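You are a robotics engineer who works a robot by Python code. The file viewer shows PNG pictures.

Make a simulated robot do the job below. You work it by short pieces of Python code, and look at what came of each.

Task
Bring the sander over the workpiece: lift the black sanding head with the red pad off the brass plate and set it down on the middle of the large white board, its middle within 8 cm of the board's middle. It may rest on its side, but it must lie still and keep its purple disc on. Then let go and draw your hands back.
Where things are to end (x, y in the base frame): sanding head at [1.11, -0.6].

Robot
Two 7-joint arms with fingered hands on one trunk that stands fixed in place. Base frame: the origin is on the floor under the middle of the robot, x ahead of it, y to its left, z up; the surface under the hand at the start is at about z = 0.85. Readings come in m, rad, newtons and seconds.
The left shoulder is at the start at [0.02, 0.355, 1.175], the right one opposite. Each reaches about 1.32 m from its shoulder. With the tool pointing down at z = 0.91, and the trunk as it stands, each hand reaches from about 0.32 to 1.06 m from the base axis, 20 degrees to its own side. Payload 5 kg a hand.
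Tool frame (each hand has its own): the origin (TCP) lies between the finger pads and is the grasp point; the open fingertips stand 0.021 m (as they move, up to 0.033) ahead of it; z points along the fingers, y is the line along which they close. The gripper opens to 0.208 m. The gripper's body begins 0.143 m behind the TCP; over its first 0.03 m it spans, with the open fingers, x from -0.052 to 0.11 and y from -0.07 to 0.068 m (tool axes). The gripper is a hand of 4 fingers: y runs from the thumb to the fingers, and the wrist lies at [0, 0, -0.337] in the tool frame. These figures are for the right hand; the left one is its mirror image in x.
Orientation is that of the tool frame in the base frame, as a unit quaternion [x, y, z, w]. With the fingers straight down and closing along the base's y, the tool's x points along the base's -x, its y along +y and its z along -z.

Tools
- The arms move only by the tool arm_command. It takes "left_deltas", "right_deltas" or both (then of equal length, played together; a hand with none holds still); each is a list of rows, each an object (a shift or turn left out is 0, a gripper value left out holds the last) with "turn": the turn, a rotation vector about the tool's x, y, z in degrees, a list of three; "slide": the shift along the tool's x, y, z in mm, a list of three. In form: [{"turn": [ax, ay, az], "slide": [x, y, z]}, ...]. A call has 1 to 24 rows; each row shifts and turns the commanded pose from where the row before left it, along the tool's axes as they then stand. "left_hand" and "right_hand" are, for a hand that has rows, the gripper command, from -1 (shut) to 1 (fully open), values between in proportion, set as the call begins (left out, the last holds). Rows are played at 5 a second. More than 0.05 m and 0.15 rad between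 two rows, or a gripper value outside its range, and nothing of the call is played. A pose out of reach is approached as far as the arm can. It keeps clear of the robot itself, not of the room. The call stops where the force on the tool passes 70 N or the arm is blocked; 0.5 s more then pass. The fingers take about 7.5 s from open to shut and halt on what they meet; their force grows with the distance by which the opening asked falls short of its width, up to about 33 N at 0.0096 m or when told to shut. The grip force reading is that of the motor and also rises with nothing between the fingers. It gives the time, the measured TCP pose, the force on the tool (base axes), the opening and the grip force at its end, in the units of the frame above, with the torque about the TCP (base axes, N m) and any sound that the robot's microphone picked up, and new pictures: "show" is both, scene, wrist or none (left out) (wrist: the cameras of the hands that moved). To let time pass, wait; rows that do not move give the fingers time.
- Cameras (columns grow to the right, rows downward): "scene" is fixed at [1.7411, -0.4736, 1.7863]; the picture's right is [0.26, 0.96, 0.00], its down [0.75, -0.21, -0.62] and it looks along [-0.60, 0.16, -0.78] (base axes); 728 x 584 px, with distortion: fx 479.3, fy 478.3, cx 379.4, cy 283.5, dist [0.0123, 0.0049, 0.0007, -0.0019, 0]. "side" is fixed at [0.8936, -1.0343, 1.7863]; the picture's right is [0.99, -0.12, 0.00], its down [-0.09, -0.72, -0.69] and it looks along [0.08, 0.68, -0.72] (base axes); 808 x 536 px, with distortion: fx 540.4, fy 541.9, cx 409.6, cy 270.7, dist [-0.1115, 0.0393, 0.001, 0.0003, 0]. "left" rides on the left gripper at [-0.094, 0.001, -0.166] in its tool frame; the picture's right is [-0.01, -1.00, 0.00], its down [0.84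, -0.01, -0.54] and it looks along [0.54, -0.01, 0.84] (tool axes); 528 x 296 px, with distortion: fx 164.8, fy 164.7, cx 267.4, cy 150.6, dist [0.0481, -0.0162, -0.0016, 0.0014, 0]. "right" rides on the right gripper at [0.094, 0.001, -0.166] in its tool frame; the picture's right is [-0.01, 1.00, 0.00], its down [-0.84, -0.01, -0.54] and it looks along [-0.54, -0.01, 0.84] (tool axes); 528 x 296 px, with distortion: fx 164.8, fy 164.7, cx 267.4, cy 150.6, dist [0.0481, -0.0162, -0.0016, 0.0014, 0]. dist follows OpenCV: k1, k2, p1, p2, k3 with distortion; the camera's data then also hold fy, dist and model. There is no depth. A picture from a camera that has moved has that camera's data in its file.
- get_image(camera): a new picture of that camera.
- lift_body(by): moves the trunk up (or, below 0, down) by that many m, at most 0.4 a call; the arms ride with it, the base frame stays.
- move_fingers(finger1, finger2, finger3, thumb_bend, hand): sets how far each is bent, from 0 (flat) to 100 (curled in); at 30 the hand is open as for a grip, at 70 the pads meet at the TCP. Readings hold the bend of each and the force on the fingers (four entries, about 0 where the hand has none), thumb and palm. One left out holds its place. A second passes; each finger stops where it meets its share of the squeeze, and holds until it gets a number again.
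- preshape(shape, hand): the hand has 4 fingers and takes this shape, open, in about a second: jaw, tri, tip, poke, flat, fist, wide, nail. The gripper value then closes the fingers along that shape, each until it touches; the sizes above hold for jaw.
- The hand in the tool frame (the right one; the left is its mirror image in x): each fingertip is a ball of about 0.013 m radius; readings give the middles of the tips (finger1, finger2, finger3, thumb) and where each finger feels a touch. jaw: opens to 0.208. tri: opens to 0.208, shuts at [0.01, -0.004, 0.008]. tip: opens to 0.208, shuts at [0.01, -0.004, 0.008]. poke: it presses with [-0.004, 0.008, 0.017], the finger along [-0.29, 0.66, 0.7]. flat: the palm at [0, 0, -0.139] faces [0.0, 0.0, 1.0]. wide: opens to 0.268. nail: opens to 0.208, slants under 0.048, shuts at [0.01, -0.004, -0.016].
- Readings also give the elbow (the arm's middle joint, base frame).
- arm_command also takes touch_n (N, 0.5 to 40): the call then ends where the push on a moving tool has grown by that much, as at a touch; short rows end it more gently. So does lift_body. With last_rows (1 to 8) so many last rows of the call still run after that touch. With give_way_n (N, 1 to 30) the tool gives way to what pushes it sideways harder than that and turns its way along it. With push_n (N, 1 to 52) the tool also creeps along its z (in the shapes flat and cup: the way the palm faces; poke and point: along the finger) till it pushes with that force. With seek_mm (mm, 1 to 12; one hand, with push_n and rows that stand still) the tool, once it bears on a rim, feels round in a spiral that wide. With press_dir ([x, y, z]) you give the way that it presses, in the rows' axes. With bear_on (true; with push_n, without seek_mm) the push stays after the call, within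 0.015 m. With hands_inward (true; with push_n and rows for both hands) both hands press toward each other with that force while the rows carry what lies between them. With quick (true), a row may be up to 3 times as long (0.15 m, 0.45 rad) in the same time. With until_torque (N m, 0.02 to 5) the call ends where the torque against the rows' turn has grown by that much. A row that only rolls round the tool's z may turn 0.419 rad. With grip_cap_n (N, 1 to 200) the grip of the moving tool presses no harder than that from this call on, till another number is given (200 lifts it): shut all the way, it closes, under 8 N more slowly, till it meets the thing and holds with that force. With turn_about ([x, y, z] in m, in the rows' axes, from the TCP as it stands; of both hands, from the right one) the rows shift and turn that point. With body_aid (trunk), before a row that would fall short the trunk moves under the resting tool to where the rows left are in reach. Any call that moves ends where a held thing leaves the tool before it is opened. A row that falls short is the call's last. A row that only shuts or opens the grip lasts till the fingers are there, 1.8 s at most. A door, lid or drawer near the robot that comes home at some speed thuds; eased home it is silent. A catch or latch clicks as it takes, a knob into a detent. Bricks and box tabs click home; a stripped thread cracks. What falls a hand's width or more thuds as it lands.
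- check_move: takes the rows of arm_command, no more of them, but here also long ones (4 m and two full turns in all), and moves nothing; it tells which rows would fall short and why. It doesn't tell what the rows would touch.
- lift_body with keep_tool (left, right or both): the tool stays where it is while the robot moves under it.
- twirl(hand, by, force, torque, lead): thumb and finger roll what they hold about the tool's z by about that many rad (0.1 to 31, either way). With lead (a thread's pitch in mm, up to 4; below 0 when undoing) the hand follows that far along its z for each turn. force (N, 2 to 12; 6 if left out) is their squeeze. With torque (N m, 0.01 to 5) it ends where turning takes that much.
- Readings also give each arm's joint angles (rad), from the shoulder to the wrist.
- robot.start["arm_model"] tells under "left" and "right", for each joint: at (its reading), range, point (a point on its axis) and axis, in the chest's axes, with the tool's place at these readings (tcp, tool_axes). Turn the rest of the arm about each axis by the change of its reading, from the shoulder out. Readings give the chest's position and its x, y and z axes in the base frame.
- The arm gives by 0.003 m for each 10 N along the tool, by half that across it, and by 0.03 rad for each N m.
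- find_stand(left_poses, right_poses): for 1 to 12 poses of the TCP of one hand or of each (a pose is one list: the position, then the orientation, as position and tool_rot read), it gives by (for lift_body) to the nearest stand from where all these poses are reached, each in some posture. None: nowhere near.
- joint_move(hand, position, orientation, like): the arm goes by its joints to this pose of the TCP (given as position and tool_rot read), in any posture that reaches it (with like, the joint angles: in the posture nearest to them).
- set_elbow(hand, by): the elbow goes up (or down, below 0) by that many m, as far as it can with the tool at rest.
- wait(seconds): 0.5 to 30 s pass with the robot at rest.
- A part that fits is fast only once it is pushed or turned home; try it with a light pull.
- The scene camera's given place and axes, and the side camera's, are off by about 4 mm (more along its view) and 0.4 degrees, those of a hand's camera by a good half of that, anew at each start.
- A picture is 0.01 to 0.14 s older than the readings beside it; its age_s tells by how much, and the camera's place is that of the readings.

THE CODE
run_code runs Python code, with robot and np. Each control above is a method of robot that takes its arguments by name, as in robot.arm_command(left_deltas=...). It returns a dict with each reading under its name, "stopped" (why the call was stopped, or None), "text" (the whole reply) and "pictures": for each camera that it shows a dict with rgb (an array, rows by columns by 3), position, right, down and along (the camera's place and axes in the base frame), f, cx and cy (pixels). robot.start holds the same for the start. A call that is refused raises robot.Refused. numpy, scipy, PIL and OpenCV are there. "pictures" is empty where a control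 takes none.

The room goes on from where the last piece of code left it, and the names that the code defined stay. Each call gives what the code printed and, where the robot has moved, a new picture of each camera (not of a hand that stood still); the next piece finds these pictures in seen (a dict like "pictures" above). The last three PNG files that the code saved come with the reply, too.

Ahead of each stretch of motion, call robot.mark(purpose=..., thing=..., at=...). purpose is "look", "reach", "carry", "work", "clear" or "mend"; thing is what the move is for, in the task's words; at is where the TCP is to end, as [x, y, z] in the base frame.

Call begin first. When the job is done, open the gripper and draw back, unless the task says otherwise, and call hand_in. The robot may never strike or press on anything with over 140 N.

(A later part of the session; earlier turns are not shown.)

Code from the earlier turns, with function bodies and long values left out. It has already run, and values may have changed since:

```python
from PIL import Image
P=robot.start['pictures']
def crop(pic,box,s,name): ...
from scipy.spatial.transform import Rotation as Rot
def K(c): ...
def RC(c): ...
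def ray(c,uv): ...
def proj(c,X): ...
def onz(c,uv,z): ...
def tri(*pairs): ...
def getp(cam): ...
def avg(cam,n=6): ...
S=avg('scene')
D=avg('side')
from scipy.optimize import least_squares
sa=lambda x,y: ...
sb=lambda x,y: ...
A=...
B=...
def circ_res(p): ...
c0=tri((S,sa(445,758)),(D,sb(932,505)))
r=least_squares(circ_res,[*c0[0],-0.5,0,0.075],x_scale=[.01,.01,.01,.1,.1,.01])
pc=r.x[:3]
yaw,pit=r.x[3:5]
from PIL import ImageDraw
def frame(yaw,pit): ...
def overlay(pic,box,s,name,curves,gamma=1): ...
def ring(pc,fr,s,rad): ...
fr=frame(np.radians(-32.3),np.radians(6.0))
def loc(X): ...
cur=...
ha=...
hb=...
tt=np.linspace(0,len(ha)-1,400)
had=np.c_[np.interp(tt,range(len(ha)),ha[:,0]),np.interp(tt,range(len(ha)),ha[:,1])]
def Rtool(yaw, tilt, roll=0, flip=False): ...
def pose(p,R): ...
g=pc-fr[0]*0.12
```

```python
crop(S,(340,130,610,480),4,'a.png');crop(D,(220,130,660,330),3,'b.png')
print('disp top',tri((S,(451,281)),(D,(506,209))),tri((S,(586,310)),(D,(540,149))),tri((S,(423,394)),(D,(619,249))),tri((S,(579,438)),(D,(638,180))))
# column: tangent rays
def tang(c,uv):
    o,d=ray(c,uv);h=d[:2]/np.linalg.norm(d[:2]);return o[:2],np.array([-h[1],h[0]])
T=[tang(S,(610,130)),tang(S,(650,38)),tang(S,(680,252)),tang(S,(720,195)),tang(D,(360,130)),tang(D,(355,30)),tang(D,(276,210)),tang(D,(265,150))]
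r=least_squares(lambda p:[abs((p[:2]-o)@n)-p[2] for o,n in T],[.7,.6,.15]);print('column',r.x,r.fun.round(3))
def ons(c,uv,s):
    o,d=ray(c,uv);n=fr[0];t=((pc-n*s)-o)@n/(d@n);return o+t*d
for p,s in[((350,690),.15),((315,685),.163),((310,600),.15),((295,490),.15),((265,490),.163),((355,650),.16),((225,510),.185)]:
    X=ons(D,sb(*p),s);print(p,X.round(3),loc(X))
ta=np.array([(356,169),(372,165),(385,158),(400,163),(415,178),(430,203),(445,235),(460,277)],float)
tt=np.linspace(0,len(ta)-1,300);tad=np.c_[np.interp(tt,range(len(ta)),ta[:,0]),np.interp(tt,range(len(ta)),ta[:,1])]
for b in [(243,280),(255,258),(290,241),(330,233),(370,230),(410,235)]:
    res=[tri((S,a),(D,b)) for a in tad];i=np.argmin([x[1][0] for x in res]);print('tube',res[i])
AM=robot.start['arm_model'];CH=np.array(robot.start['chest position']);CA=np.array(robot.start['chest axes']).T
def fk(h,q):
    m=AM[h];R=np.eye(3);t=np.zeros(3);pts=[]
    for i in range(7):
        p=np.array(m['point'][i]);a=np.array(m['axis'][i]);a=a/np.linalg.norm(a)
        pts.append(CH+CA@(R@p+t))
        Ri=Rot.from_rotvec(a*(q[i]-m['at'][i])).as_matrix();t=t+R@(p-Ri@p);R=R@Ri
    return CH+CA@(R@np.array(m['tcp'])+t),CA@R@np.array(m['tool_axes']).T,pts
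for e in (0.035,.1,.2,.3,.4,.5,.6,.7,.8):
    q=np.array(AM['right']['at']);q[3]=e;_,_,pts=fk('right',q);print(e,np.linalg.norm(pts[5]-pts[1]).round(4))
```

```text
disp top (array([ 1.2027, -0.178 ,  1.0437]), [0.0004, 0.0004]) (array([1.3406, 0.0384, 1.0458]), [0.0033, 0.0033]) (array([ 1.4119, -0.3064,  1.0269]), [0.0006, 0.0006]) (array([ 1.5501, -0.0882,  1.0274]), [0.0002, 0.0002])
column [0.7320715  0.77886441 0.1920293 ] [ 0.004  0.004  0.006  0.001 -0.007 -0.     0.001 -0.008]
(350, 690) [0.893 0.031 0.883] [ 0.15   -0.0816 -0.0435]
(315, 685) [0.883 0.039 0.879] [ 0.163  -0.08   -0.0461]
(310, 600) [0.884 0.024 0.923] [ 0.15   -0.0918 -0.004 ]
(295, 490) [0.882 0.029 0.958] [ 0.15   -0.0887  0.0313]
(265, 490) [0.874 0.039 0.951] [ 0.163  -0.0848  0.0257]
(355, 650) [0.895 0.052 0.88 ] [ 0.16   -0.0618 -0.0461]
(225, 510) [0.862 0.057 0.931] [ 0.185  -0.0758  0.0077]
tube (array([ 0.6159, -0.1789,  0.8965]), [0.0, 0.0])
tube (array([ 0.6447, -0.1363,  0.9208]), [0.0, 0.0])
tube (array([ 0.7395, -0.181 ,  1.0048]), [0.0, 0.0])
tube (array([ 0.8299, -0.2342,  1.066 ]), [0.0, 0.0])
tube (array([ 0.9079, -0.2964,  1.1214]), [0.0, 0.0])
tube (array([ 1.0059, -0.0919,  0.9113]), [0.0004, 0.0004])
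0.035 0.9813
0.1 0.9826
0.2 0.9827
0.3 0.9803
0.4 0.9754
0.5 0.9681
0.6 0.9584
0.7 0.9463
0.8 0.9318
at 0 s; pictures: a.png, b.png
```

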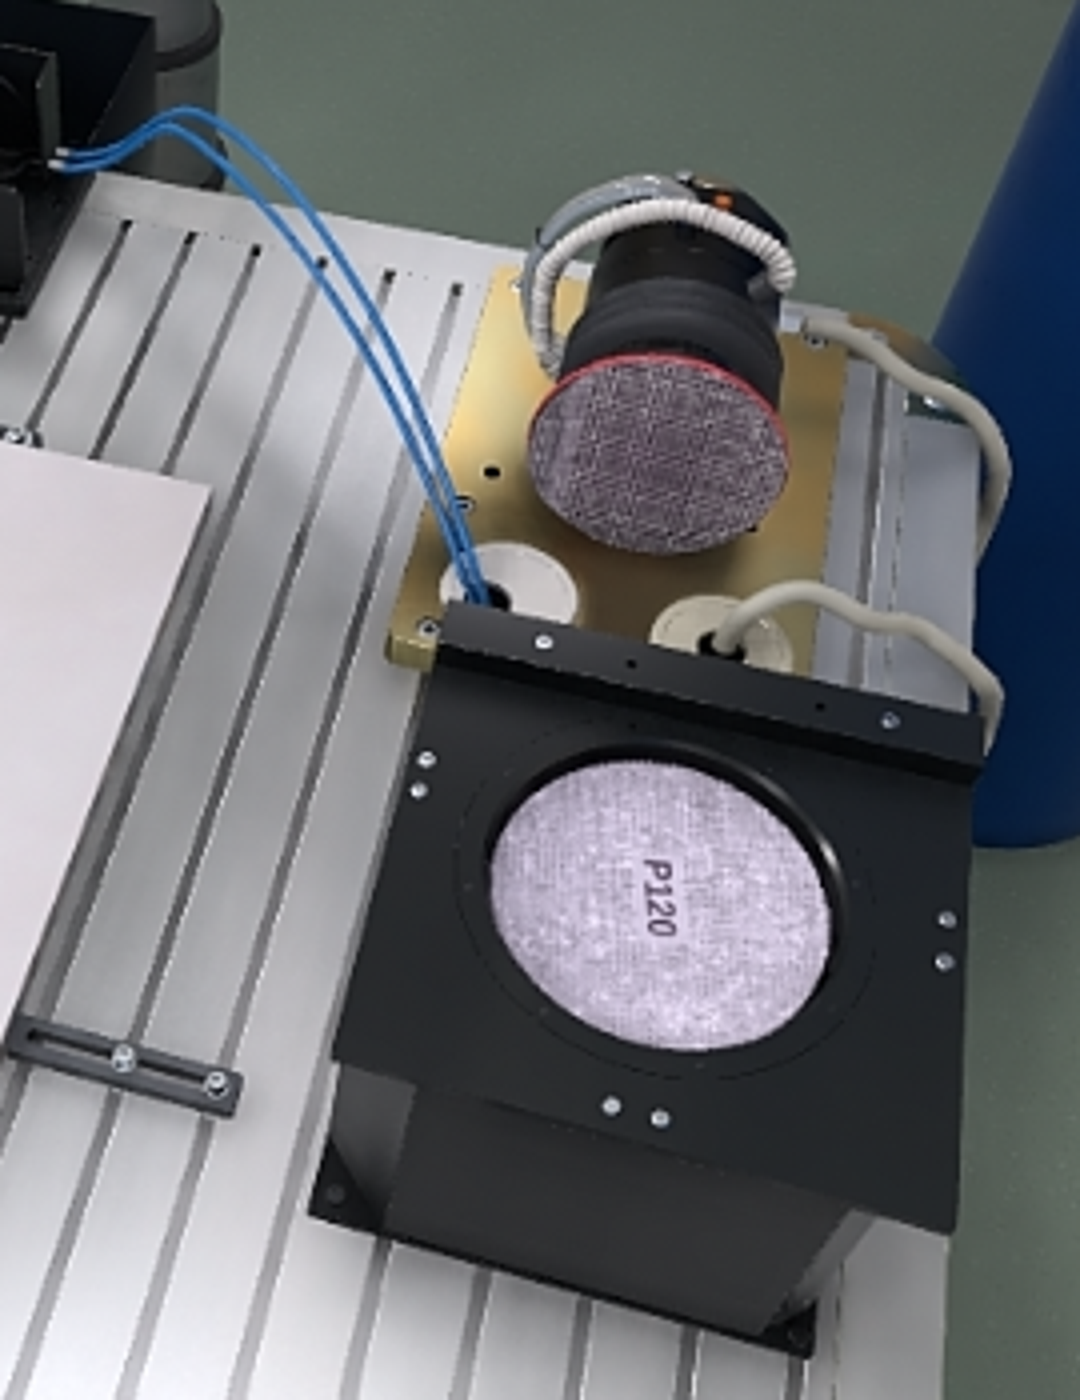

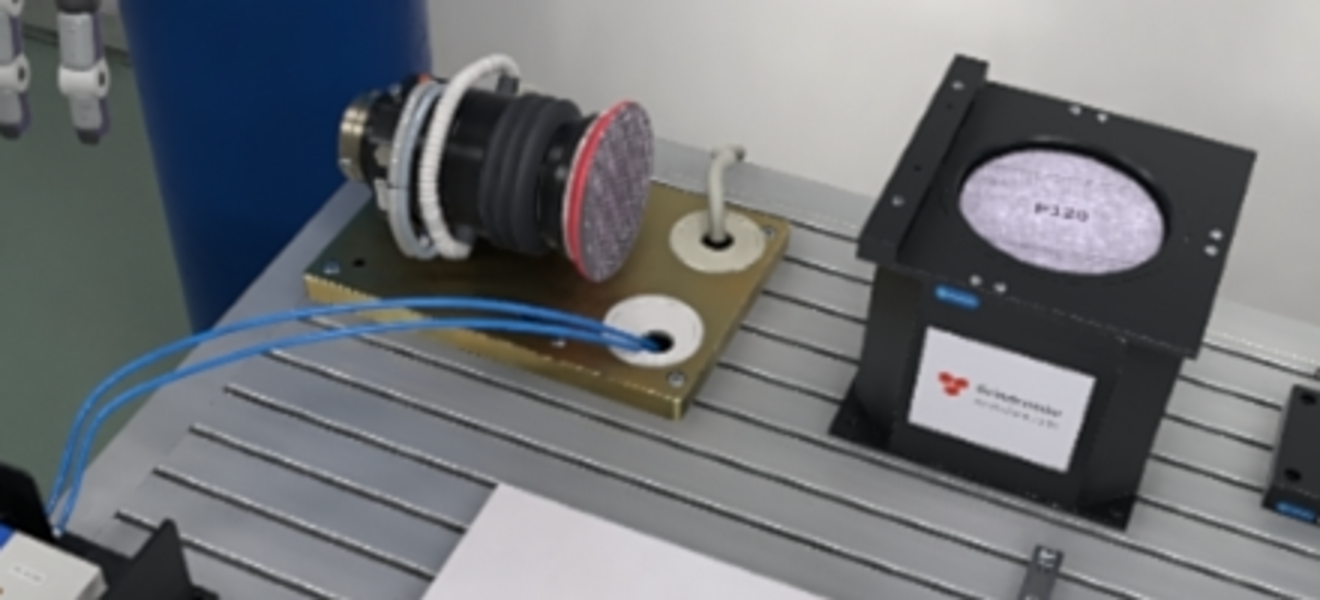

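```python
for b in [(290,241),(330,233),(370,230),(410,235)]:
    res=[tri((S,a),(D,b)) for a in tad];e=np.array([x[1][0] for x in res])
    print([res[i] for i in range(1,len(e)-1) if e[i]<=e[i-1] and e[i]<e[i+1]])
def rows_from(p0,R0,poses):
    out=[];p=np.array(p0,float);R=R0
    for q,Q in poses:
        q=np.array(q,float)
        out.append({'slide':[float(x) for x in R.T@(q-p)*1000],'turn':[float(x) for x in Rot.from_matrix(R.T@Q).as_rotvec(degrees=True)]});p,R=q,Q
    return out
st=robot.start
pR=np.array(st['right_position']);RR=Rot.from_quat(st['right_tool_rot']).as_matrix()
pL=np.array(st['left_position']);RL=Rot.from_quat(st['left_tool_rot']).as_matrix()
SH=CH+CA@np.array([.02,-.3553,0])
pLe=np.array([.52,.35,1.14])
for tilt,roll,py in [(25,5,-20),(30,0,-13),(30,5,-20),(35,0,-13),(35,5,-20)]:
    Rg=Rtool(-32.3,tilt,roll);Rp=Rtool(py,tilt,roll);G=g-[0,0,.005]-fr[1]*.015
    W=[(G-Rg[:,2]*.17,Rg),(G,Rg),(G+[-.01,-.01,.08],Rg),(np.array([.96,-.1,1.1]),Rg),(np.array([1.09,-.6,1.0]),Rp),(np.array([1.105,-.61,.92]),Rp)]
    print(tilt,roll,[np.linalg.norm(p-R[:,2]*.337-SH).round(3) for p,R in W])
    r=robot.check_move(right_deltas=rows_from(pR,RR,W),left_deltas=rows_from(pL,RL,[(pLe,RL)]*len(W)));print(r['text'])
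```

```text
[(array([ 0.7395, -0.181 ,  1.0048]), [0.0, 0.0]), (array([ 0.7391, -0.1791,  1.0032]), [0.0001, 0.0001]), (array([ 0.7381, -0.1741,  0.9992]), [0.0005, 0.0005]), (array([ 0.7369, -0.1681,  0.9943]), [0.001, 0.001]), (array([ 0.7359, -0.1631,  0.9902]), [0.0014, 0.0014]), (array([ 0.7344, -0.1559,  0.9844]), [0.002, 0.002]), (array([ 0.7332, -0.1498,  0.9794]), [0.0025, 0.0025]), (array([ 0.7317, -0.1425,  0.9735]), [0.0031, 0.0031]), (array([ 0.7283, -0.1188,  0.9478]), [0.0, 0.0])]
[(array([ 0.8299, -0.2342,  1.066 ]), [0.0, 0.0]), (array([ 0.8242, -0.2089,  1.0577]), [0.0116, 0.0116]), (array([ 0.8234, -0.2018,  1.0522]), [0.0123, 0.0123]), (array([ 0.8226, -0.1947,  1.0467]), [0.013, 0.013]), (array([ 0.8218, -0.1876,  1.0412]), [0.0137, 0.0137]), (array([ 0.8209, -0.1785,  1.0341]), [0.0146, 0.0146]), (array([ 0.8197, -0.1058,  0.9506]), [0.0002, 0.0002])]
[(array([ 0.9079, -0.2964,  1.1214]), [0.0, 0.0]), (array([ 0.8994, -0.2383,  1.1021]), [0.0263, 0.0263]), (array([ 0.8992, -0.2242,  1.0916]), [0.028, 0.028]), (array([ 0.9117, -0.1004,  0.9447]), [0.0001, 0.0001])]
[(array([ 1.0065, -0.0904,  0.909 ]), [0.0004, 0.0004])]
25 5 [np.float64(0.911), np.float64(0.93), np.float64(0.925), np.float64(0.891), np.float64(0.961), np.float64(0.97)]
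right hand would fall short: row 1, 2, 3, 4 (row 1: the arm would meet the robot's body; short by 0.094 m and 0.105 rad; another posture of the arm reaches the last pose; with body_aid the robot looks for a place from which the rows are in reach)
left fingertips at the last pose, as now bent (base frame): [[0.577, 0.456, 1.132], [0.521, 0.47, 1.132], [0.464, 0.243, 1.132], [0.521, 0.229, 1.132]]
right fingertips at the last pose, as now bent (base frame): [[1.123, -0.49, 0.909], [1.172, -0.51, 0.934], [1.093, -0.727, 0.913], [1.044, -0.708, 0.89]]
30 0 [np.float64(0.929), np.float64(0.942), np.float64(0.936), np.float64(0.895), np.float64(0.935), np.float64(0.946)]
right hand would fall short: row 1, 2, 3, 4 (row 1: the arm would meet the robot's body; short by 0.14 m and 0.157 rad; another posture of the arm reaches the last pose; with body_aid the robot looks for a place from which the rows are in reach)
left fingertips at the last pose, as now bent (base frame): [[0.577, 0.456, 1.132], [0.521, 0.47, 1.132], [0.464, 0.243, 1.132], [0.521, 0.229, 1.132]]
right fingertips at the last pose, as now bent (base frame): [[1.11, -0.49, 0.897], [1.159, -0.502, 0.926], [1.107, -0.728, 0.926], [1.058, -0.717, 0.898]]
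30 5 [np.float64(0.894), np.float64(0.919), np.float64(0.913), np.float64(0.874), np.float64(0.934), np.float64(0.944)]
right hand would fall short: row 1, 2, 3, 4 (row 1: the arm would meet the robot's body; short by 0.131 m and 0.14 rad; another posture of the arm reaches the last pose; with body_aid the robot looks for a place from which the rows are in reach)
left fingertips at the last pose, as now bent (base frame): [[0.577, 0.456, 1.132], [0.521, 0.47, 1.132], [0.464, 0.243, 1.132], [0.521, 0.229, 1.132]]
right fingertips at the last pose, as now bent (base frame): [[1.125, -0.491, 0.907], [1.172, -0.51, 0.936], [1.093, -0.727, 0.916], [1.045, -0.709, 0.888]]
35 0 [np.float64(0.913), np.float64(0.932), np.float64(0.924), np.float64(0.878), np.float64(0.909), np.float64(0.92)]
right hand would fall short: row 1, 2, 3, 4 (row 1: the arm would meet the robot's body; short by 0.172 m and 0.209 rad; another posture of the arm reaches the last pose; with body_aid the robot looks for a place from which the rows are in reach)
left fingertips at the last pose, as now bent (base frame): [[0.577, 0.456, 1.132], [0.521, 0.47, 1.132], [0.464, 0.243, 1.132], [0.521, 0.229, 1.132]]
right fingertips at the last pose, as now bent (base frame): [[1.112, -0.491, 0.895], [1.159, -0.502, 0.929], [1.107, -0.728, 0.929], [1.059, -0.718, 0.896]]
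35 5 [np.float64(0.879), np.float64(0.91), np.float64(0.902), np.float64(0.858), np.float64(0.907), np.float64(0.919)]
right hand would fall short: row 1, 2, 3, 4 (row 1: the arm would meet the robot's body; short by 0.165 m and 0.209 rad; another posture of the arm reaches the last pose; with body_aid the robot looks for a place from which the rows are in reach)
left fingertips at the last pose, as now bent (base frame): [[0.577, 0.456, 1.132], [0.521, 0.47, 1.132], [0.464, 0.243, 1.132], [0.521, 0.229, 1.132]]
right fingertips at the last pose, as now bent (base frame): [[1.127, -0.491, 0.906], [1.171, -0.51, 0.939], [1.092, -0.727, 0.918], [1.047, -0.709, 0.886]]
at 0 s; pictures: scene, side
```

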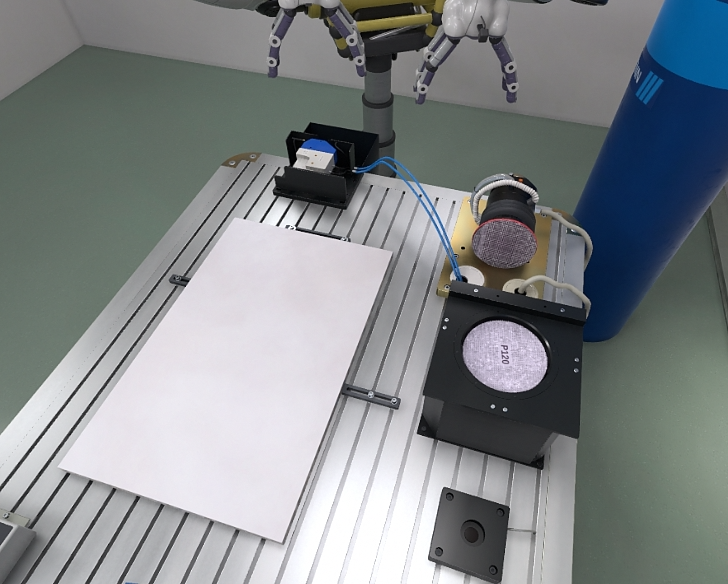

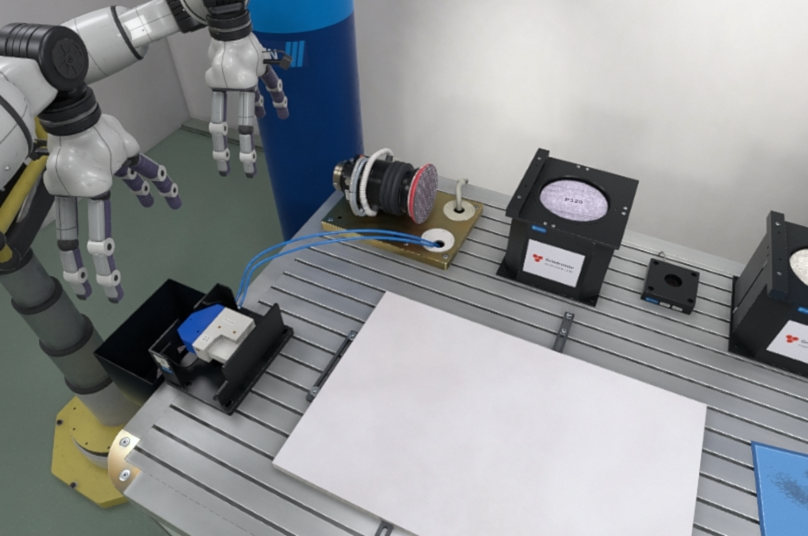

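```python
def ik(h,p,R,q0):
    lo,hi=np.array(AM[h]['range']).T
    def f(q):
        a,A_,_=fk(h,q);return np.r_[(a-p)*10,Rot.from_matrix(A_.T@R).as_rotvec()*3,0.02*(q-q0)]
    r=least_squares(f,np.clip(q0,lo+.03,hi-.03),bounds=(lo+.02,hi-.02));return r.x,np.linalg.norm(r.fun[:6])
from scipy.spatial.transform import Slerp
def interp(p0,R0,p1,R1,ts):
    sl=Slerp([0,1],Rot.from_matrix([R0,R1]));return [(np.array(p0)+(np.array(p1)-p0)*t,sl(float(np.clip(t,0,1))).as_matrix()) for t in ts]
np.set_printoptions(suppress=True,linewidth=160)
for tilt,roll,py in [(25,0,-13),(25,5,-20),(28,0,-13),(28,5,-20)]:
    Rg=Rtool(-32.3,tilt,roll);Rp=Rtool(py,tilt,roll);G=g-[0,0,.005]-fr[1]*.01
    W=[(pR,RR),(G-Rg[:,2]*.17,Rg),(G,Rg),(G+[-.01,-.01,.08],Rg),(np.array([.96,-.1,1.1]),Rg),(np.array([1.09,-.6,1.0]),Rp),(np.array([1.105,-.61,.92]),Rp)]
    q=np.array(st['right_joint angles']);print(tilt,roll)
    for a,b in zip(W[:-1],W[1:]):
        em=0;q7=[]
        for p,R in interp(*a,*b,np.linspace(.1,1,10)):
            q,e=ik('right',p,R,q);em=max(em,e);q7.append(q[6])
        print('  ',q.round(2),round(em,4),round(max(q7),2),fk('right',q)[2][3].round(2))
q=np.array(st['left_joint angles'])
for p,R in interp(pL,RL,pLe,RL,np.linspace(.1,1,10)): q,e=ik('left',p,R,q)
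print(q.round(2),e,[x.round(2) for x in fk('left',q)[2]])
print(robot.check_move(left_deltas=rows_from(pL,RL,[(pLe,RL)]))['text'])
```

```text
25 0
   [ 2.09 -0.38 -2.27  0.65 -1.01  1.44  2.98] 0.0336 2.98 [ 0.44 -0.14  1.38]
   [ 1.89 -0.38 -2.42  0.6  -1.02  1.27  2.98] 0.0326 2.98 [ 0.47 -0.14  1.29]
   [ 2.   -0.35 -2.38  0.65 -0.99  1.33  2.95] 0.0 2.97 [ 0.46 -0.16  1.35]
   [ 2.18 -0.08 -2.38  0.91 -1.    1.29  2.87] 0.0 2.95 [ 0.45 -0.29  1.44]
   [ 1.9   0.43 -2.31  0.55 -1.01  1.11  1.83] 0.0002 2.82 [ 0.48 -0.54  1.3 ]
   [ 1.77  0.4  -2.29  0.45 -0.99  1.05  1.77] 0.0 1.82 [ 0.5  -0.53  1.25]
25 5
   [ 2.28 -0.38 -2.55  0.89 -0.65  1.17  2.98] 0.0618 2.98 [ 0.4  -0.15  1.45]
   [ 1.97 -0.37 -2.55  0.71 -0.84  1.12  2.98] 0.1051 2.98 [ 0.46 -0.15  1.33]
   [ 2.11 -0.34 -2.55  0.81 -0.78  1.14  2.98] 0.0893 2.98 [ 0.44 -0.16  1.39]
   [ 2.28 -0.09 -2.55  1.02 -0.8   1.1   2.87] 0.0049 2.98 [ 0.43 -0.29  1.48]
   [ 1.93  0.42 -2.43  0.58 -0.88  1.06  1.94] 0.0002 2.82 [ 0.48 -0.54  1.31]
   [ 1.8   0.4  -2.41  0.47 -0.86  1.01  1.89] 0.0 1.94 [ 0.49 -0.53  1.26]
28 0
   [ 2.1  -0.38 -2.27  0.68 -1.03  1.42  2.98] 0.1658 2.98 [ 0.43 -0.14  1.39]
   [ 1.87 -0.38 -2.37  0.58 -1.12  1.29  2.98] 0.1625 2.98 [ 0.47 -0.14  1.29]
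   [ 2.05 -0.38 -2.5   0.71 -0.91  1.26  2.98] 0.0849 2.98 [ 0.45 -0.14  1.36]
   [ 2.24 -0.12 -2.5   0.97 -0.92  1.2   2.89] 0.0 2.98 [ 0.43 -0.27  1.46]
   [ 1.96  0.45 -2.43  0.7  -0.98  0.98  1.89] 0.0001 2.84 [ 0.46 -0.56  1.33]
   [ 1.85  0.44 -2.42  0.62 -0.96  0.92  1.86] 0.0 1.89 [ 0.48 -0.55  1.28]
28 5
   [ 2.3  -0.38 -2.55  0.94 -0.66  1.14  2.98] 0.2027 2.98 [ 0.39 -0.15  1.46]
   [ 1.96 -0.38 -2.55  0.69 -0.88  1.13  2.98] 0.2173 2.98 [ 0.46 -0.15  1.32]
   [ 2.11 -0.36 -2.55  0.79 -0.81  1.15  2.98] 0.1873 2.98 [ 0.44 -0.16  1.39]
   [ 2.3  -0.1  -2.55  1.07 -0.86  1.07  2.93] 0.1068 2.98 [ 0.42 -0.28  1.49]
   [ 1.97  0.47 -2.44  0.71 -0.96  0.97  2.03] 0.0001 2.89 [ 0.46 -0.56  1.33]
   [ 1.85  0.45 -2.42  0.64 -0.95  0.9   1.99] 0.0 2.03 [ 0.48 -0.55  1.28]
[ 1.83  0.91 -1.21  2.02 -1.16  1.99 -0.59] 1.1348385838612596e-05 [array([0.02, 0.27, 1.18]), array([0.02, 0.36, 1.18]), array([0.11, 0.48, 1.2 ]), array([0.35, 0.74, 1.27]), array([0.42, 0.63, 1.35]), array([0.52, 0.35, 1.48]), array([0.52, 0.35, 1.42])]
every row is in reach
left fingertips at the last pose, as now bent (base frame): [[0.577, 0.456, 1.132], [0.521, 0.47, 1.132], [0.464, 0.243, 1.132], [0.521, 0.229, 1.132]]
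at 0 s; pictures: scene, side
```

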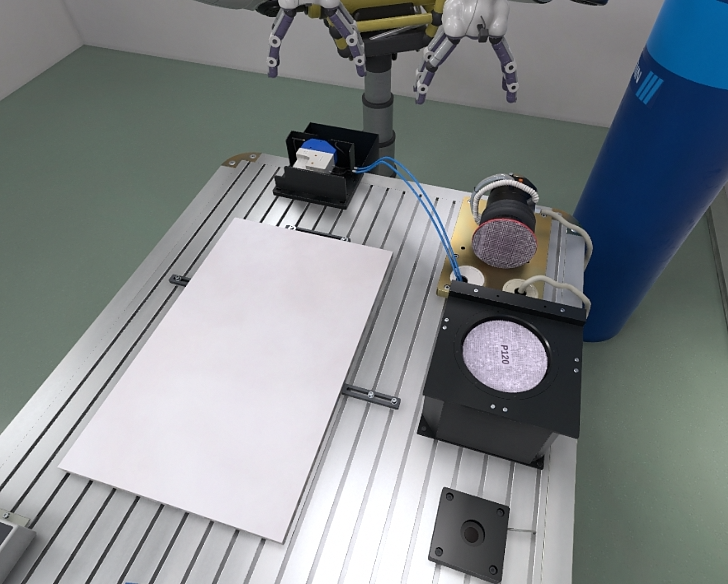

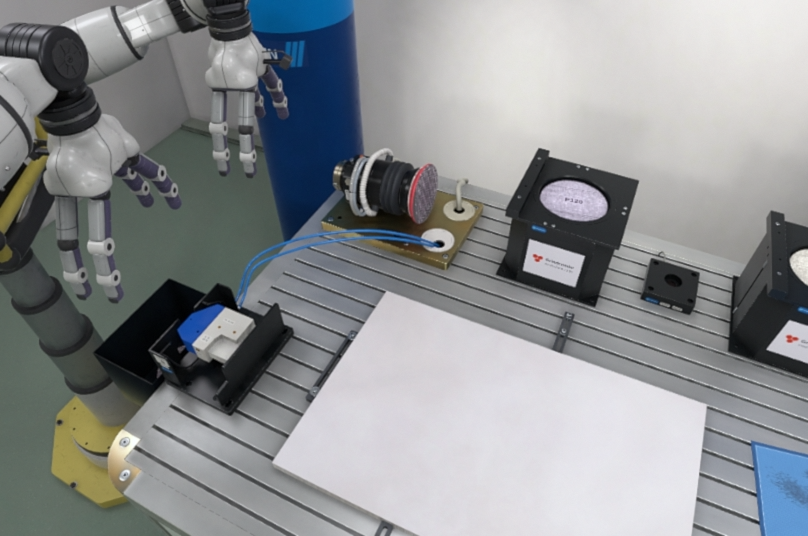

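```python
def swing(p,R,deg):
    M=Rot.from_euler('y',deg,degrees=True).as_matrix();return SH+M@(p-SH),M@R
for tilt,roll in[(25,0),(25,5),(20,5)]:
    Rg=Rtool(-32.3,tilt,roll,True);G=g-[0,0,.005]-fr[1]*.01
    mid=(np.array([.7,-.35,1.1]),Rtool(76,0))
    W=[mid,swing(np.array([.95,-.35,.95]),Rg,40),swing(G,Rg,40)]
    print(tilt,roll,robot.check_move(right_deltas=rows_from(pR,RR,W))['text'])
    W=[(pR,RR),mid,(G-Rg[:,2]*.17,Rg),(G,Rg)]
    q=np.array(st['right_joint angles'])
    for a,b in zip(W[:-1],W[1:]):
        for p,R in interp(*a,*b,np.linspace(.1,1,10)): q,e=ik('right',p,R,q)
        print('  ',q.round(2),round(e,4),fk('right',q)[2][3].round(2))
t=np.linspace(0,2*np.pi,60)
cur=[(np.c_[.732+.192*np.cos(t),.779+.192*np.sin(t),np.full(60,z)],'yellow') for z in (0,.4,.8,1.1,1.3)]
overlay(S,(500,0,728,380),3,'a.png',cur);overlay(D,(0,0,450,300),3,'b.png',cur+[(np.array([st['left_elbow']]),'red')]);overlay(P['left'],(0,0,528,296),2,'c.png',cur[:3])
print(onz(D,(185,125),0),onz(S,(85,45),0),onz(S,(610,128),0),onz(S,(715,225),0))
```

```text
25 0 every row is in reach
right fingertips at the last pose, as now bent (base frame): [[0.547, -0.035, 0.411], [0.497, -0.007, 0.421], [0.592, 0.189, 0.341], [0.642, 0.162, 0.332]]
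   [ 2.    0.77 -1.66  1.63 -1.25  1.76  1.12] 0.0 [ 0.38 -0.68  1.34]
   [ 1.91 -0.3  -1.75  0.66 -1.58  1.63 -0.09] 0.0002 [ 0.47 -0.17  1.33]
   [ 1.73 -0.28 -1.84  0.6  -1.66  1.46 -0.12] 0.0 [ 0.5  -0.18  1.24]
25 5 every row is in reach
right fingertips at the last pose, as now bent (base frame): [[0.54, -0.035, 0.403], [0.492, -0.005, 0.413], [0.599, 0.19, 0.349], [0.649, 0.162, 0.34]]
   [ 2.    0.77 -1.66  1.63 -1.25  1.76  1.12] 0.0 [ 0.38 -0.68  1.34]
   [ 1.93 -0.17 -1.73  0.9  -1.6   1.56  0.06] 0.0001 [ 0.49 -0.23  1.34]
   [ 1.75 -0.19 -1.82  0.78 -1.69  1.4   0.  ] 0.0 [ 0.51 -0.23  1.25]
20 5 every row is in reach
right fingertips at the last pose, as now bent (base frame): [[0.539, -0.035, 0.401], [0.492, -0.004, 0.415], [0.599, 0.191, 0.351], [0.647, 0.162, 0.338]]
   [ 2.    0.77 -1.66  1.63 -1.25  1.76  1.12] 0.0 [ 0.38 -0.68  1.34]
   [ 1.91 -0.18 -1.69  0.79 -1.55  1.58 -0.05] 0.0001 [ 0.49 -0.23  1.34]
   [ 1.73 -0.19 -1.78  0.7  -1.63  1.41 -0.09] 0.0 [ 0.51 -0.22  1.24]
[-0.17529077  2.08621812  0.        ] [-2.51794446 -1.66888658  0.        ] [-0.46873004  1.66566045  0.        ] [ 0.4570412  1.7080238 -0.       ]
at 0 s; pictures: scene, side, a.png, b.png, c.png
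```

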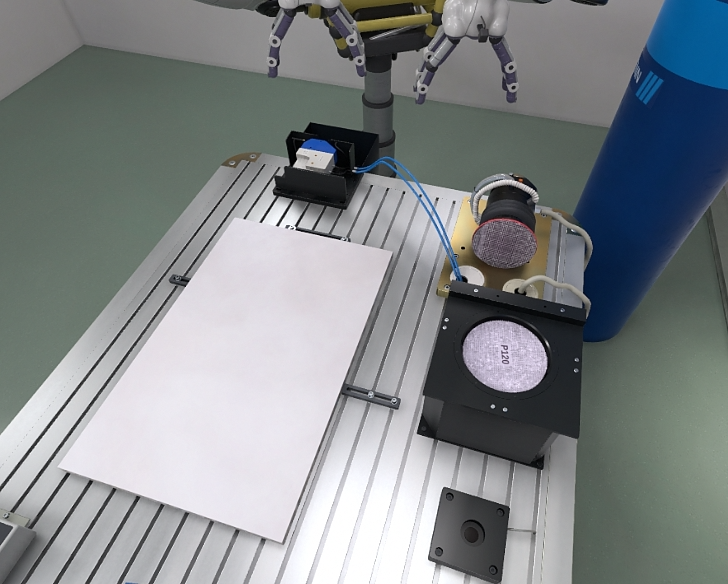

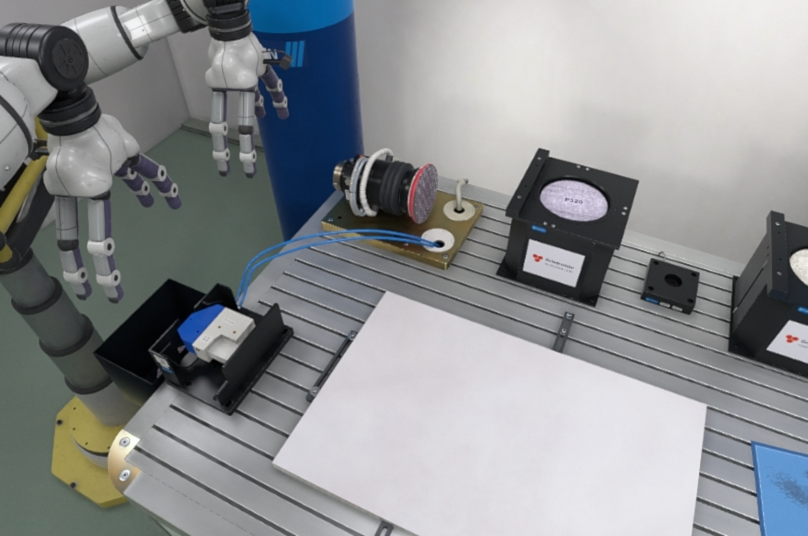

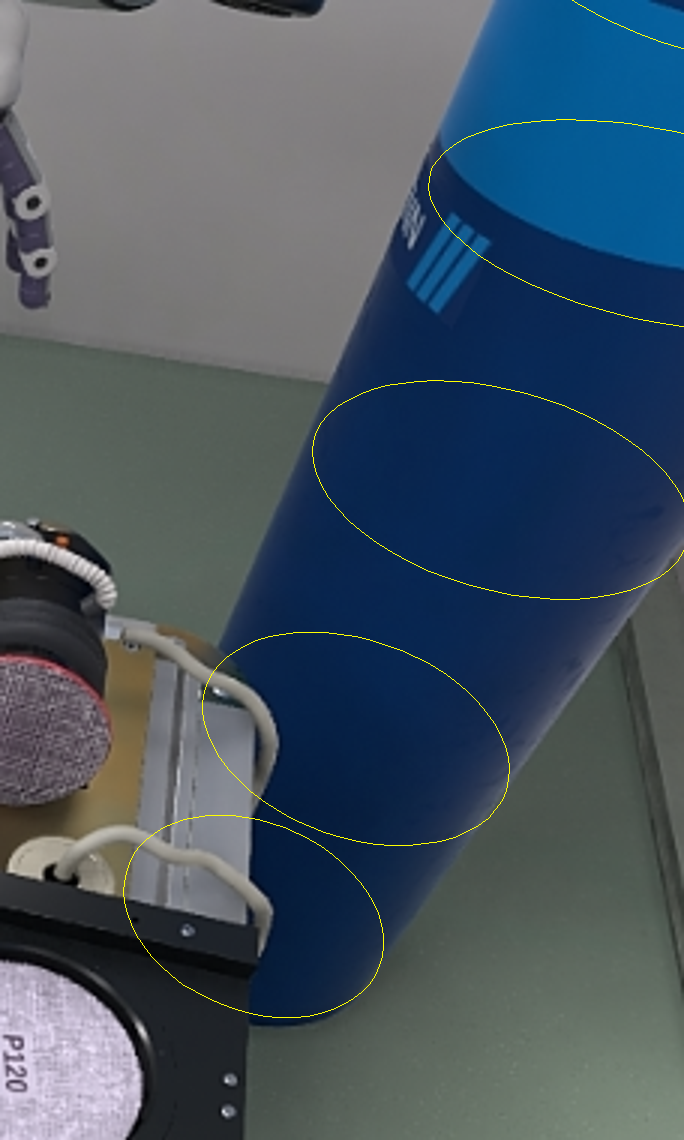

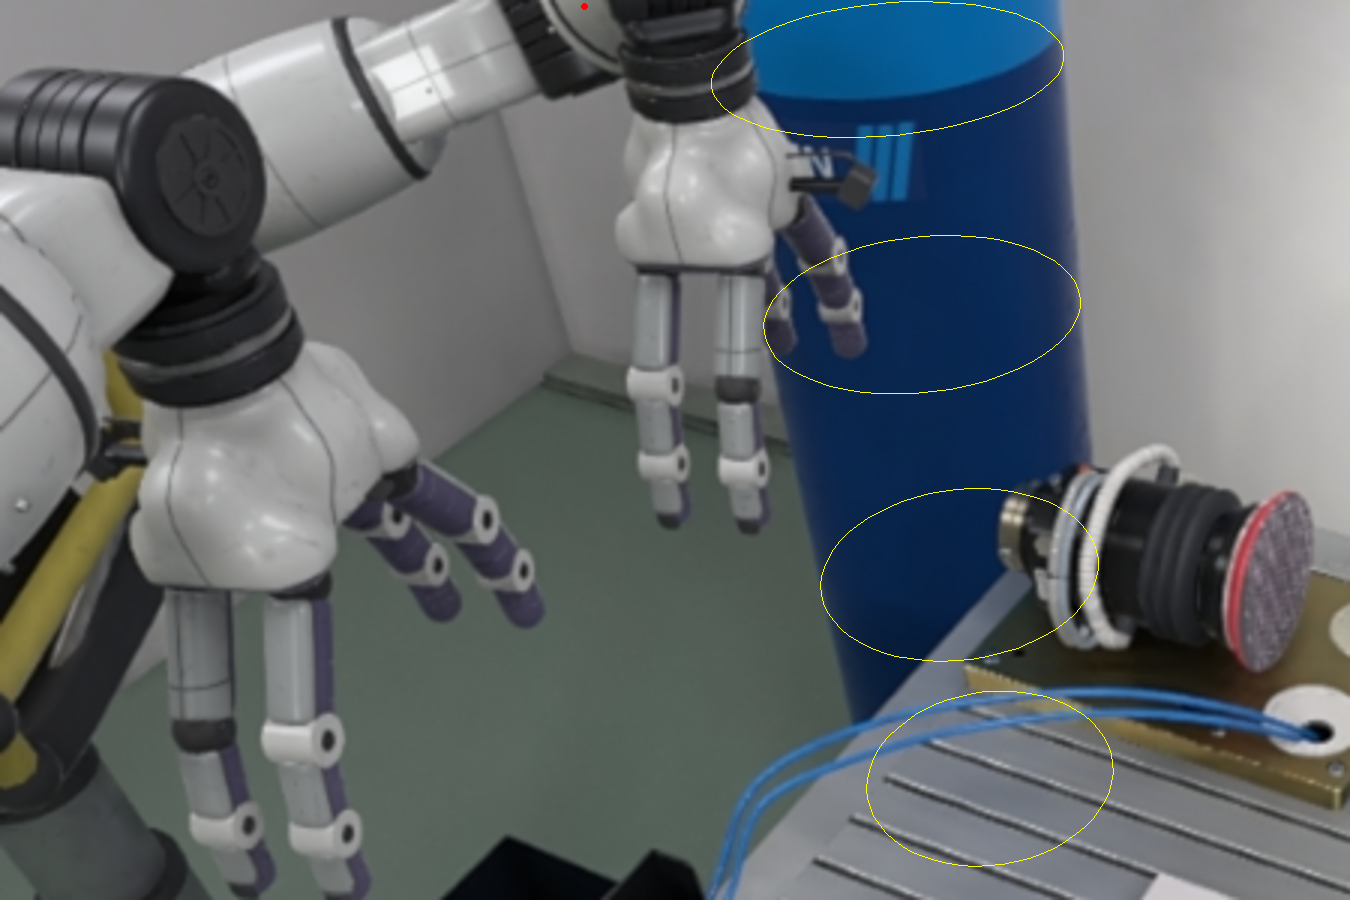

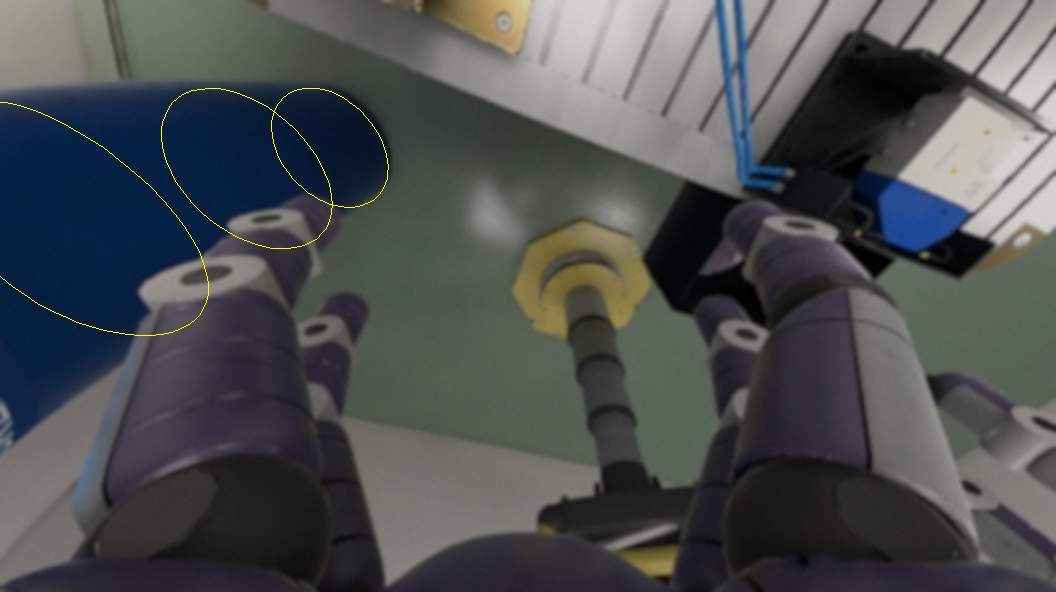

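```python
def ease(n):
    t=np.arange(1,n+1)/n;return 0.35*t+0.65*(3*t**2-2*t**3)
pLe=np.array([.46,.28,1.17])
rows=rows_from(pL,RL,interp(pL,RL,pLe,RL,ease(11)))
c=robot.check_move(left_deltas=rows)['text'];print(c)
if c.startswith('every'):
    robot.mark(purpose='clear',thing='left hand, out of the way to the sanding head',at=[float(x) for x in pLe])
    r=robot.arm_command(left_deltas=rows);print(r['text'])
    pR=np.array(r['right_position']);RR=Rot.from_quat(r['right_tool_rot']).as_matrix()
    for tilt,roll,py in [(25,0,-13),(25,5,-20),(22,5,-20)]:
        Rg=Rtool(-32.3,tilt,roll,True);Rp=Rtool(py,tilt,roll,True);G=g-[0,0,.01]-fr[1]*.01
        W=[(np.array([.68,-.1,1.14]),Rtool(67,0)),(G-Rg[:,2]*.19,Rg),(G,Rg),(G+[-.01,-.01,.08],Rg),(np.array([.96,-.1,1.1]),Rg),(np.array([1.09,-.6,1.0]),Rp),(np.array([1.105,-.61,.92]),Rp)]
        print(robot.check_move(right_deltas=rows_from(pR,RR,W))['text'])
```

```text
every row is in reach
left fingertips at the last pose, as now bent (base frame): [[0.517, 0.386, 1.162], [0.461, 0.4, 1.162], [0.404, 0.173, 1.162], [0.461, 0.159, 1.162]]
clock: 2.7
left_position: [0.4633, 0.2786, 1.1703]
left_tool_rot: [0.122, 0.993, -0.003, 0.003]
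left_force: [0.4, 1.2, 1.1]
left_wrist_torque: [-0.03, 0.04, 0.03]
left_grip_width: 0.2079
left_finger_force: 0.0
left_shape: jaw
left_bend: [30.0, 30.0, 30.0, 30.0]
left_finger forces: [0.1, 0.0, 0.0, 0.1, 0.1, 0.1]
left_fingertips: [[-0.0293, 0.117, 0.0081], [0.0292, 0.1166, 0.0074], [0.0289, -0.117, 0.0086], [-0.0286, -0.1177, 0.0086]]
left_joint angles: [2.065, 0.84, -1.384, 2.091, -0.995, 1.854, -0.447]
left_elbow: [0.3405, 0.7104, 1.3535]
right_position: [0.4872, -0.2997, 1.1563]
right_tool_rot: [0.122, 0.993, 0.0, 0.0]
right_force: [0.4, -0.2, 0.2]
right_wrist_torque: [0.0, 0.0, 0.02]
right_grip_width: 0.2079
right_finger_force: 0.1
right_shape: jaw
right_bend: [30.0, 30.0, 30.0, 30.0]
right_finger forces: [0.0, 0.0, 0.1, 0.0, 0.1, 0.0]
right_fingertips: [[0.0299, 0.116, 0.0089], [-0.0291, 0.1163, 0.0094], [-0.0279, -0.1159, 0.0089], [0.0297, -0.1169, 0.0076]]
right_joint angles: [2.318, 0.864, -1.747, 2.065, -0.962, 1.695, 3.011]
right_elbow: [0.2893, -0.7208, 1.4173]
left joints allow a turn about the tool's z of: [2.618, -4.014]
trunk travel left (down, up): [-0.553, 0.068]
chest position: [0.0012, 0.0004, 1.1746]
chest axes: [[1.0, 0.0, -0.0015], [0.0, 1.0, 0.0001], [0.0015, -0.0001, 1.0]]
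right hand would fall short: row 2, 3 (row 2: the arm would meet the robot's body; short by 0.028 m and 0.14 rad; another posture of the arm reaches the last pose; with body_aid the robot looks for a place from which the rows are in reach)
right fingertips at the last pose, as now bent (base frame): [[1.108, -0.728, 0.923], [1.057, -0.716, 0.899], [1.109, -0.49, 0.899], [1.16, -0.501, 0.924]]
every row is in reach
right fingertips at the last pose, as now bent (base frame): [[1.093, -0.727, 0.913], [1.045, -0.707, 0.889], [1.124, -0.49, 0.909], [1.172, -0.509, 0.934]]
every row is in reach
right fingertips at the last pose, as now bent (base frame): [[1.093, -0.727, 0.912], [1.043, -0.707, 0.89], [1.122, -0.49, 0.91], [1.172, -0.509, 0.933]]
at 3 s; pictures: scene, left, side
```

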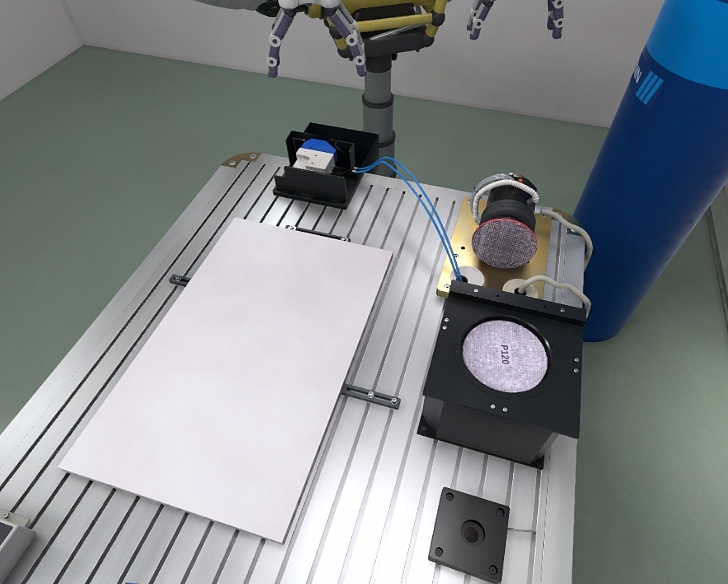

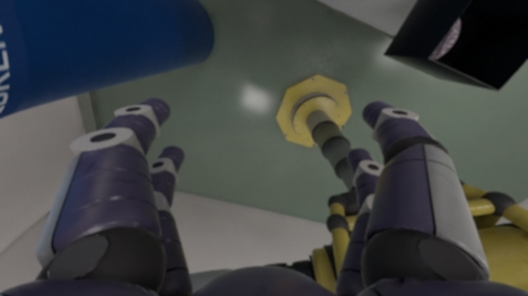

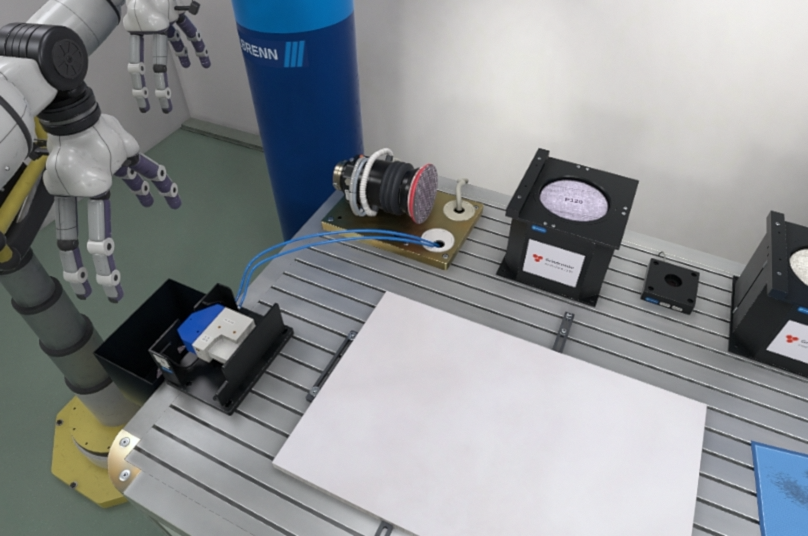

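```python
for tilt,roll,s,du in [(23,3,.12,-.01),(23,5,.12,0),(23,5,.135,-.005),(23,7,.135,0),(20,5,.12,-.01),(20,8,.12,-.01)]:
    Rg=Rtool(-32.3,tilt,roll,True);Rp=Rtool(-26,tilt,roll,True);G=pc-fr[0]*s-[0,0,.01]+fr[1]*du
    W=[(np.array([.68,-.1,1.14]),Rtool(67,0)),(G-Rg[:,2]*.17,Rg),(G,Rg),(G+[-.0,-.0,.08],Rg),(np.array([.96,-.1,1.1]),Rg),(np.array([1.09,-.6,1.0]),Rp),(np.array([1.105,-.605,.915]),Rp)]
    print(tilt,roll,s,du,robot.check_move(right_deltas=rows_from(pR,RR,W))['text'].split('\n')[0])
TILT,ROLL=23,6
Rg=Rtool(-32.3,TILT,ROLL,True);G=pc-fr[0]*.115-[0,0,.01]-fr[1]*.012
PRE=G-Rg[:,2]*.18;print(G,PRE)
n=24;t=np.arange(1,n+1)/n;w=np.minimum(1,np.minimum(np.arange(1,n+1),np.arange(n,0,-1))/3.);ts=np.cumsum(w)/w.sum()
path=interp(pR,RR,PRE,Rg,ts)
path=[(p+[0,0,.02*np.sin(np.pi*u)],R) for (p,R),u in zip(path,ts)]
rows=rows_from(pR,RR,path)
print(max(np.linalg.norm(x['turn']) for x in rows),max(np.linalg.norm(x['slide']) for x in rows),rows[10])
print(robot.check_move(right_deltas=rows)['text'])
tips=np.array([[.029,.117,.008],[-.029,.117,.008],[-.029,-.117,.008],[.029,-.117,.008]])
print([round(min((p+R@x)[2] for x in tips)-.013,3) for p,R in path])
```

```text
23 3 0.12 -0.01 every row is in reach
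23 5 0.12 0 every row is in reach
23 5 0.135 -0.005 every row is in reach
23 7 0.135 0 every row is in reach
20 5 0.12 -0.01 right hand would fall short: row 6, 7 (row 6: the arm is stretched; short by 0.011 m and 0.0 rad; no clear posture reaches the last pose from here; it does with the tool turned by [0.14, -0.489, 0.087] rad about the base axes; with body_aid the robot looks for a place from which the rows are in reach)
20 8 0.12 -0.01 right hand would fall short: row 7 (row 7: the arm is stretched; short by 0.054 m and 0.0 rad; no clear posture reaches the last pose from here; it does with the tool turned by [0.14, -0.506, 0.07] rad about the base axes; with body_aid the robot looks for a place from which the rows are in reach)
[0.95544649 0.073263   0.92022887] [0.8867432  0.09620542 1.08501207]
7.313978787598225 26.268128311850262 {'slide': [-25.592506934422193, -2.320859274471801, 0.4931724337898985], 'turn': [1.5183085299268944, -0.1408276456446215, -7.153264463698345]}
every row is in reach
right fingertips at the last pose, as now bent (base frame): [[0.85, -0.017, 1.075], [0.806, 0.014, 1.053], [0.929, 0.209, 1.077], [0.973, 0.179, 1.101]]
[np.float64(1.134), np.float64(1.132), np.float64(1.128), np.float64(1.124), np.float64(1.121), np.float64(1.117), np.float64(1.112), np.float64(1.108), np.float64(1.104), np.float64(1.099), np.float64(1.094), np.float64(1.09), np.float64(1.085), np.float64(1.08), np.float64(1.076), np.float64(1.071), np.float64(1.066), np.float64(1.062), np.float64(1.057), np.float64(1.053), np.float64(1.049), np.float64(1.045), np.float64(1.042), np.float64(1.041)]
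at 3 s; pictures: scene, side
```

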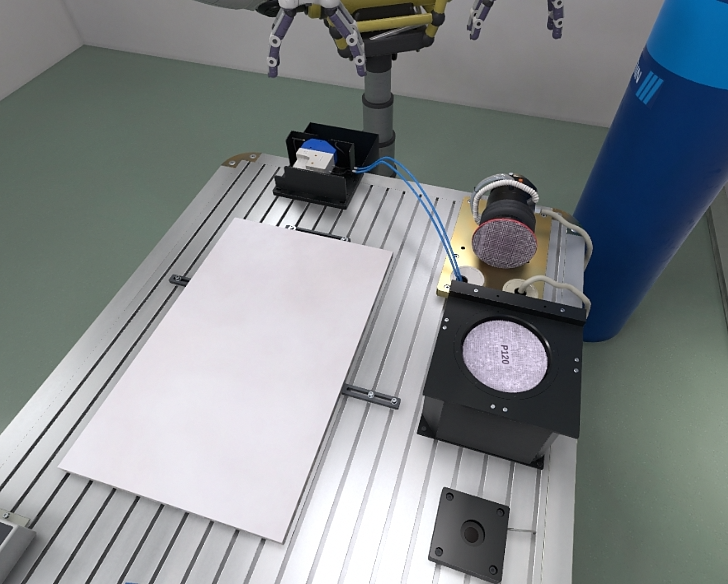

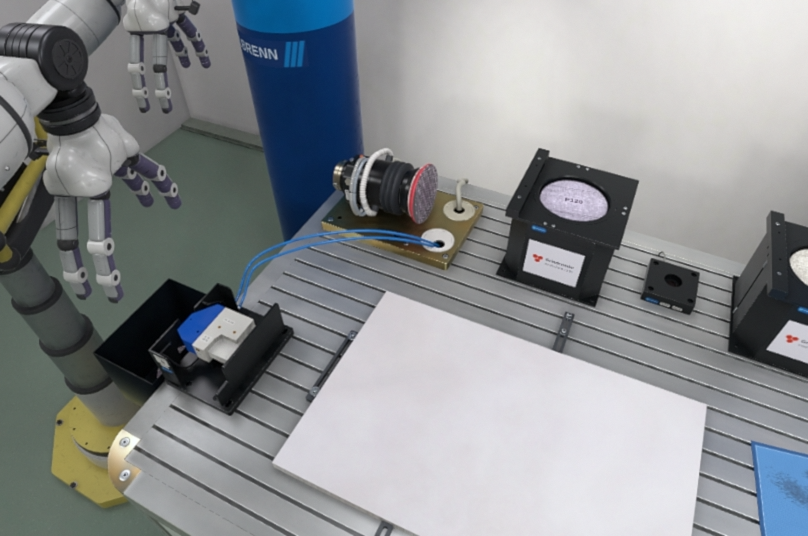

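```python
TILT,ROLL=24,4
Rg=Rtool(-32.3,TILT,ROLL,True);G=pc-fr[0]*.11-[0,0,.01]-fr[1]*.012
PRE=G-Rg[:,2]*.18
path=interp(pR,RR,PRE,Rg,ts)
path=[(p+[0,0,.025*np.sin(np.pi*u)],R) for (p,R),u in zip(path,ts)]
rows=rows_from(pR,RR,path)
c=robot.check_move(right_deltas=rows)['text'];print(c)
if c.startswith('every'):
    robot.mark(purpose='reach',thing='sanding head',at=[float(x) for x in PRE])
    r=robot.arm_command(right_deltas=rows);print(r['text']);print(PRE,Rot.from_matrix(Rg).as_quat())
    H=avg('right');S1=avg('scene');D1=avg('side')
    model=[(ring(pc,fr,s,rad),col) for s,rad,col in[(0,.075,'yellow'),(0.062,0.067,'cyan'),(0.095,0.066,'cyan'),(0.18,0.06,'lime'),(0.255,0.035,'red')]]
    overlay(H,(160,40,380,260),5,'a.png',[],.6);overlay(H,(160,40,380,260),5,'b.png',model,.6)
```

```text
every row is in reach
right fingertips at the last pose, as now bent (base frame): [[0.854, -0.013, 1.08], [0.811, 0.017, 1.057], [0.934, 0.213, 1.073], [0.978, 0.184, 1.098]]
clock: 8.1
left_position: [0.463, 0.2791, 1.1701]
left_tool_rot: [0.122, 0.993, 0.0, 0.001]
left_force: [0.0, 0.3, 0.0]
left_wrist_torque: [-0.03, 0.01, 0.0]
left_grip_width: 0.2079
left_finger_force: 0.0
left_shape: jaw
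left_bend: [30.0, 30.0, 30.0, 30.0]
left_finger forces: [0.2, 0.0, 0.0, 0.0, 0.1, 0.1]
left_fingertips: [[-0.0293, 0.117, 0.0081], [0.0292, 0.1166, 0.0074], [0.0289, -0.117, 0.0086], [-0.0286, -0.1177, 0.0086]]
left_joint angles: [2.063, 0.836, -1.386, 2.089, -0.991, 1.859, -0.445]
left_elbow: [0.3439, 0.7093, 1.3553]
right_position: [0.8913, 0.1019, 1.0849]
right_tool_rot: [0.937, -0.28, 0.21, 0.026]
right_force: [-1.0, 0.0, 0.1]
right_wrist_torque: [-0.01, -0.06, 0.0]
right_grip_width: 0.2079
right_finger_force: 0.1
right_shape: jaw
right_bend: [30.0, 30.0, 30.0, 30.0]
right_finger forces: [0.1, 0.0, 0.1, 0.0, 0.1, 0.0]
right_fingertips: [[0.0299, 0.116, 0.0089], [-0.0291, 0.1163, 0.0094], [-0.0279, -0.1159, 0.0089], [0.0297, -0.1169, 0.0076]]
right_joint angles: [1.941, -0.199, -1.756, 0.824, -1.553, 1.564, 0.0]
right_elbow: [0.4814, -0.2152, 1.3461]
right joints allow a turn about the tool's z of: [2.967, -2.967]
trunk travel left (down, up): [-0.553, 0.068]
chest position: [0.0011, 0.0005, 1.1751]
chest axes: [[1.0, 0.0, -0.0014], [0.0, 1.0, 0.0], [0.0014, 0.0, 1.0]]
[0.89163648 0.10003152 1.08478913] [ 0.93695612 -0.2788786   0.20908044  0.02500632]
at 8 s; pictures: scene, right, side, a.png, b.png
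```

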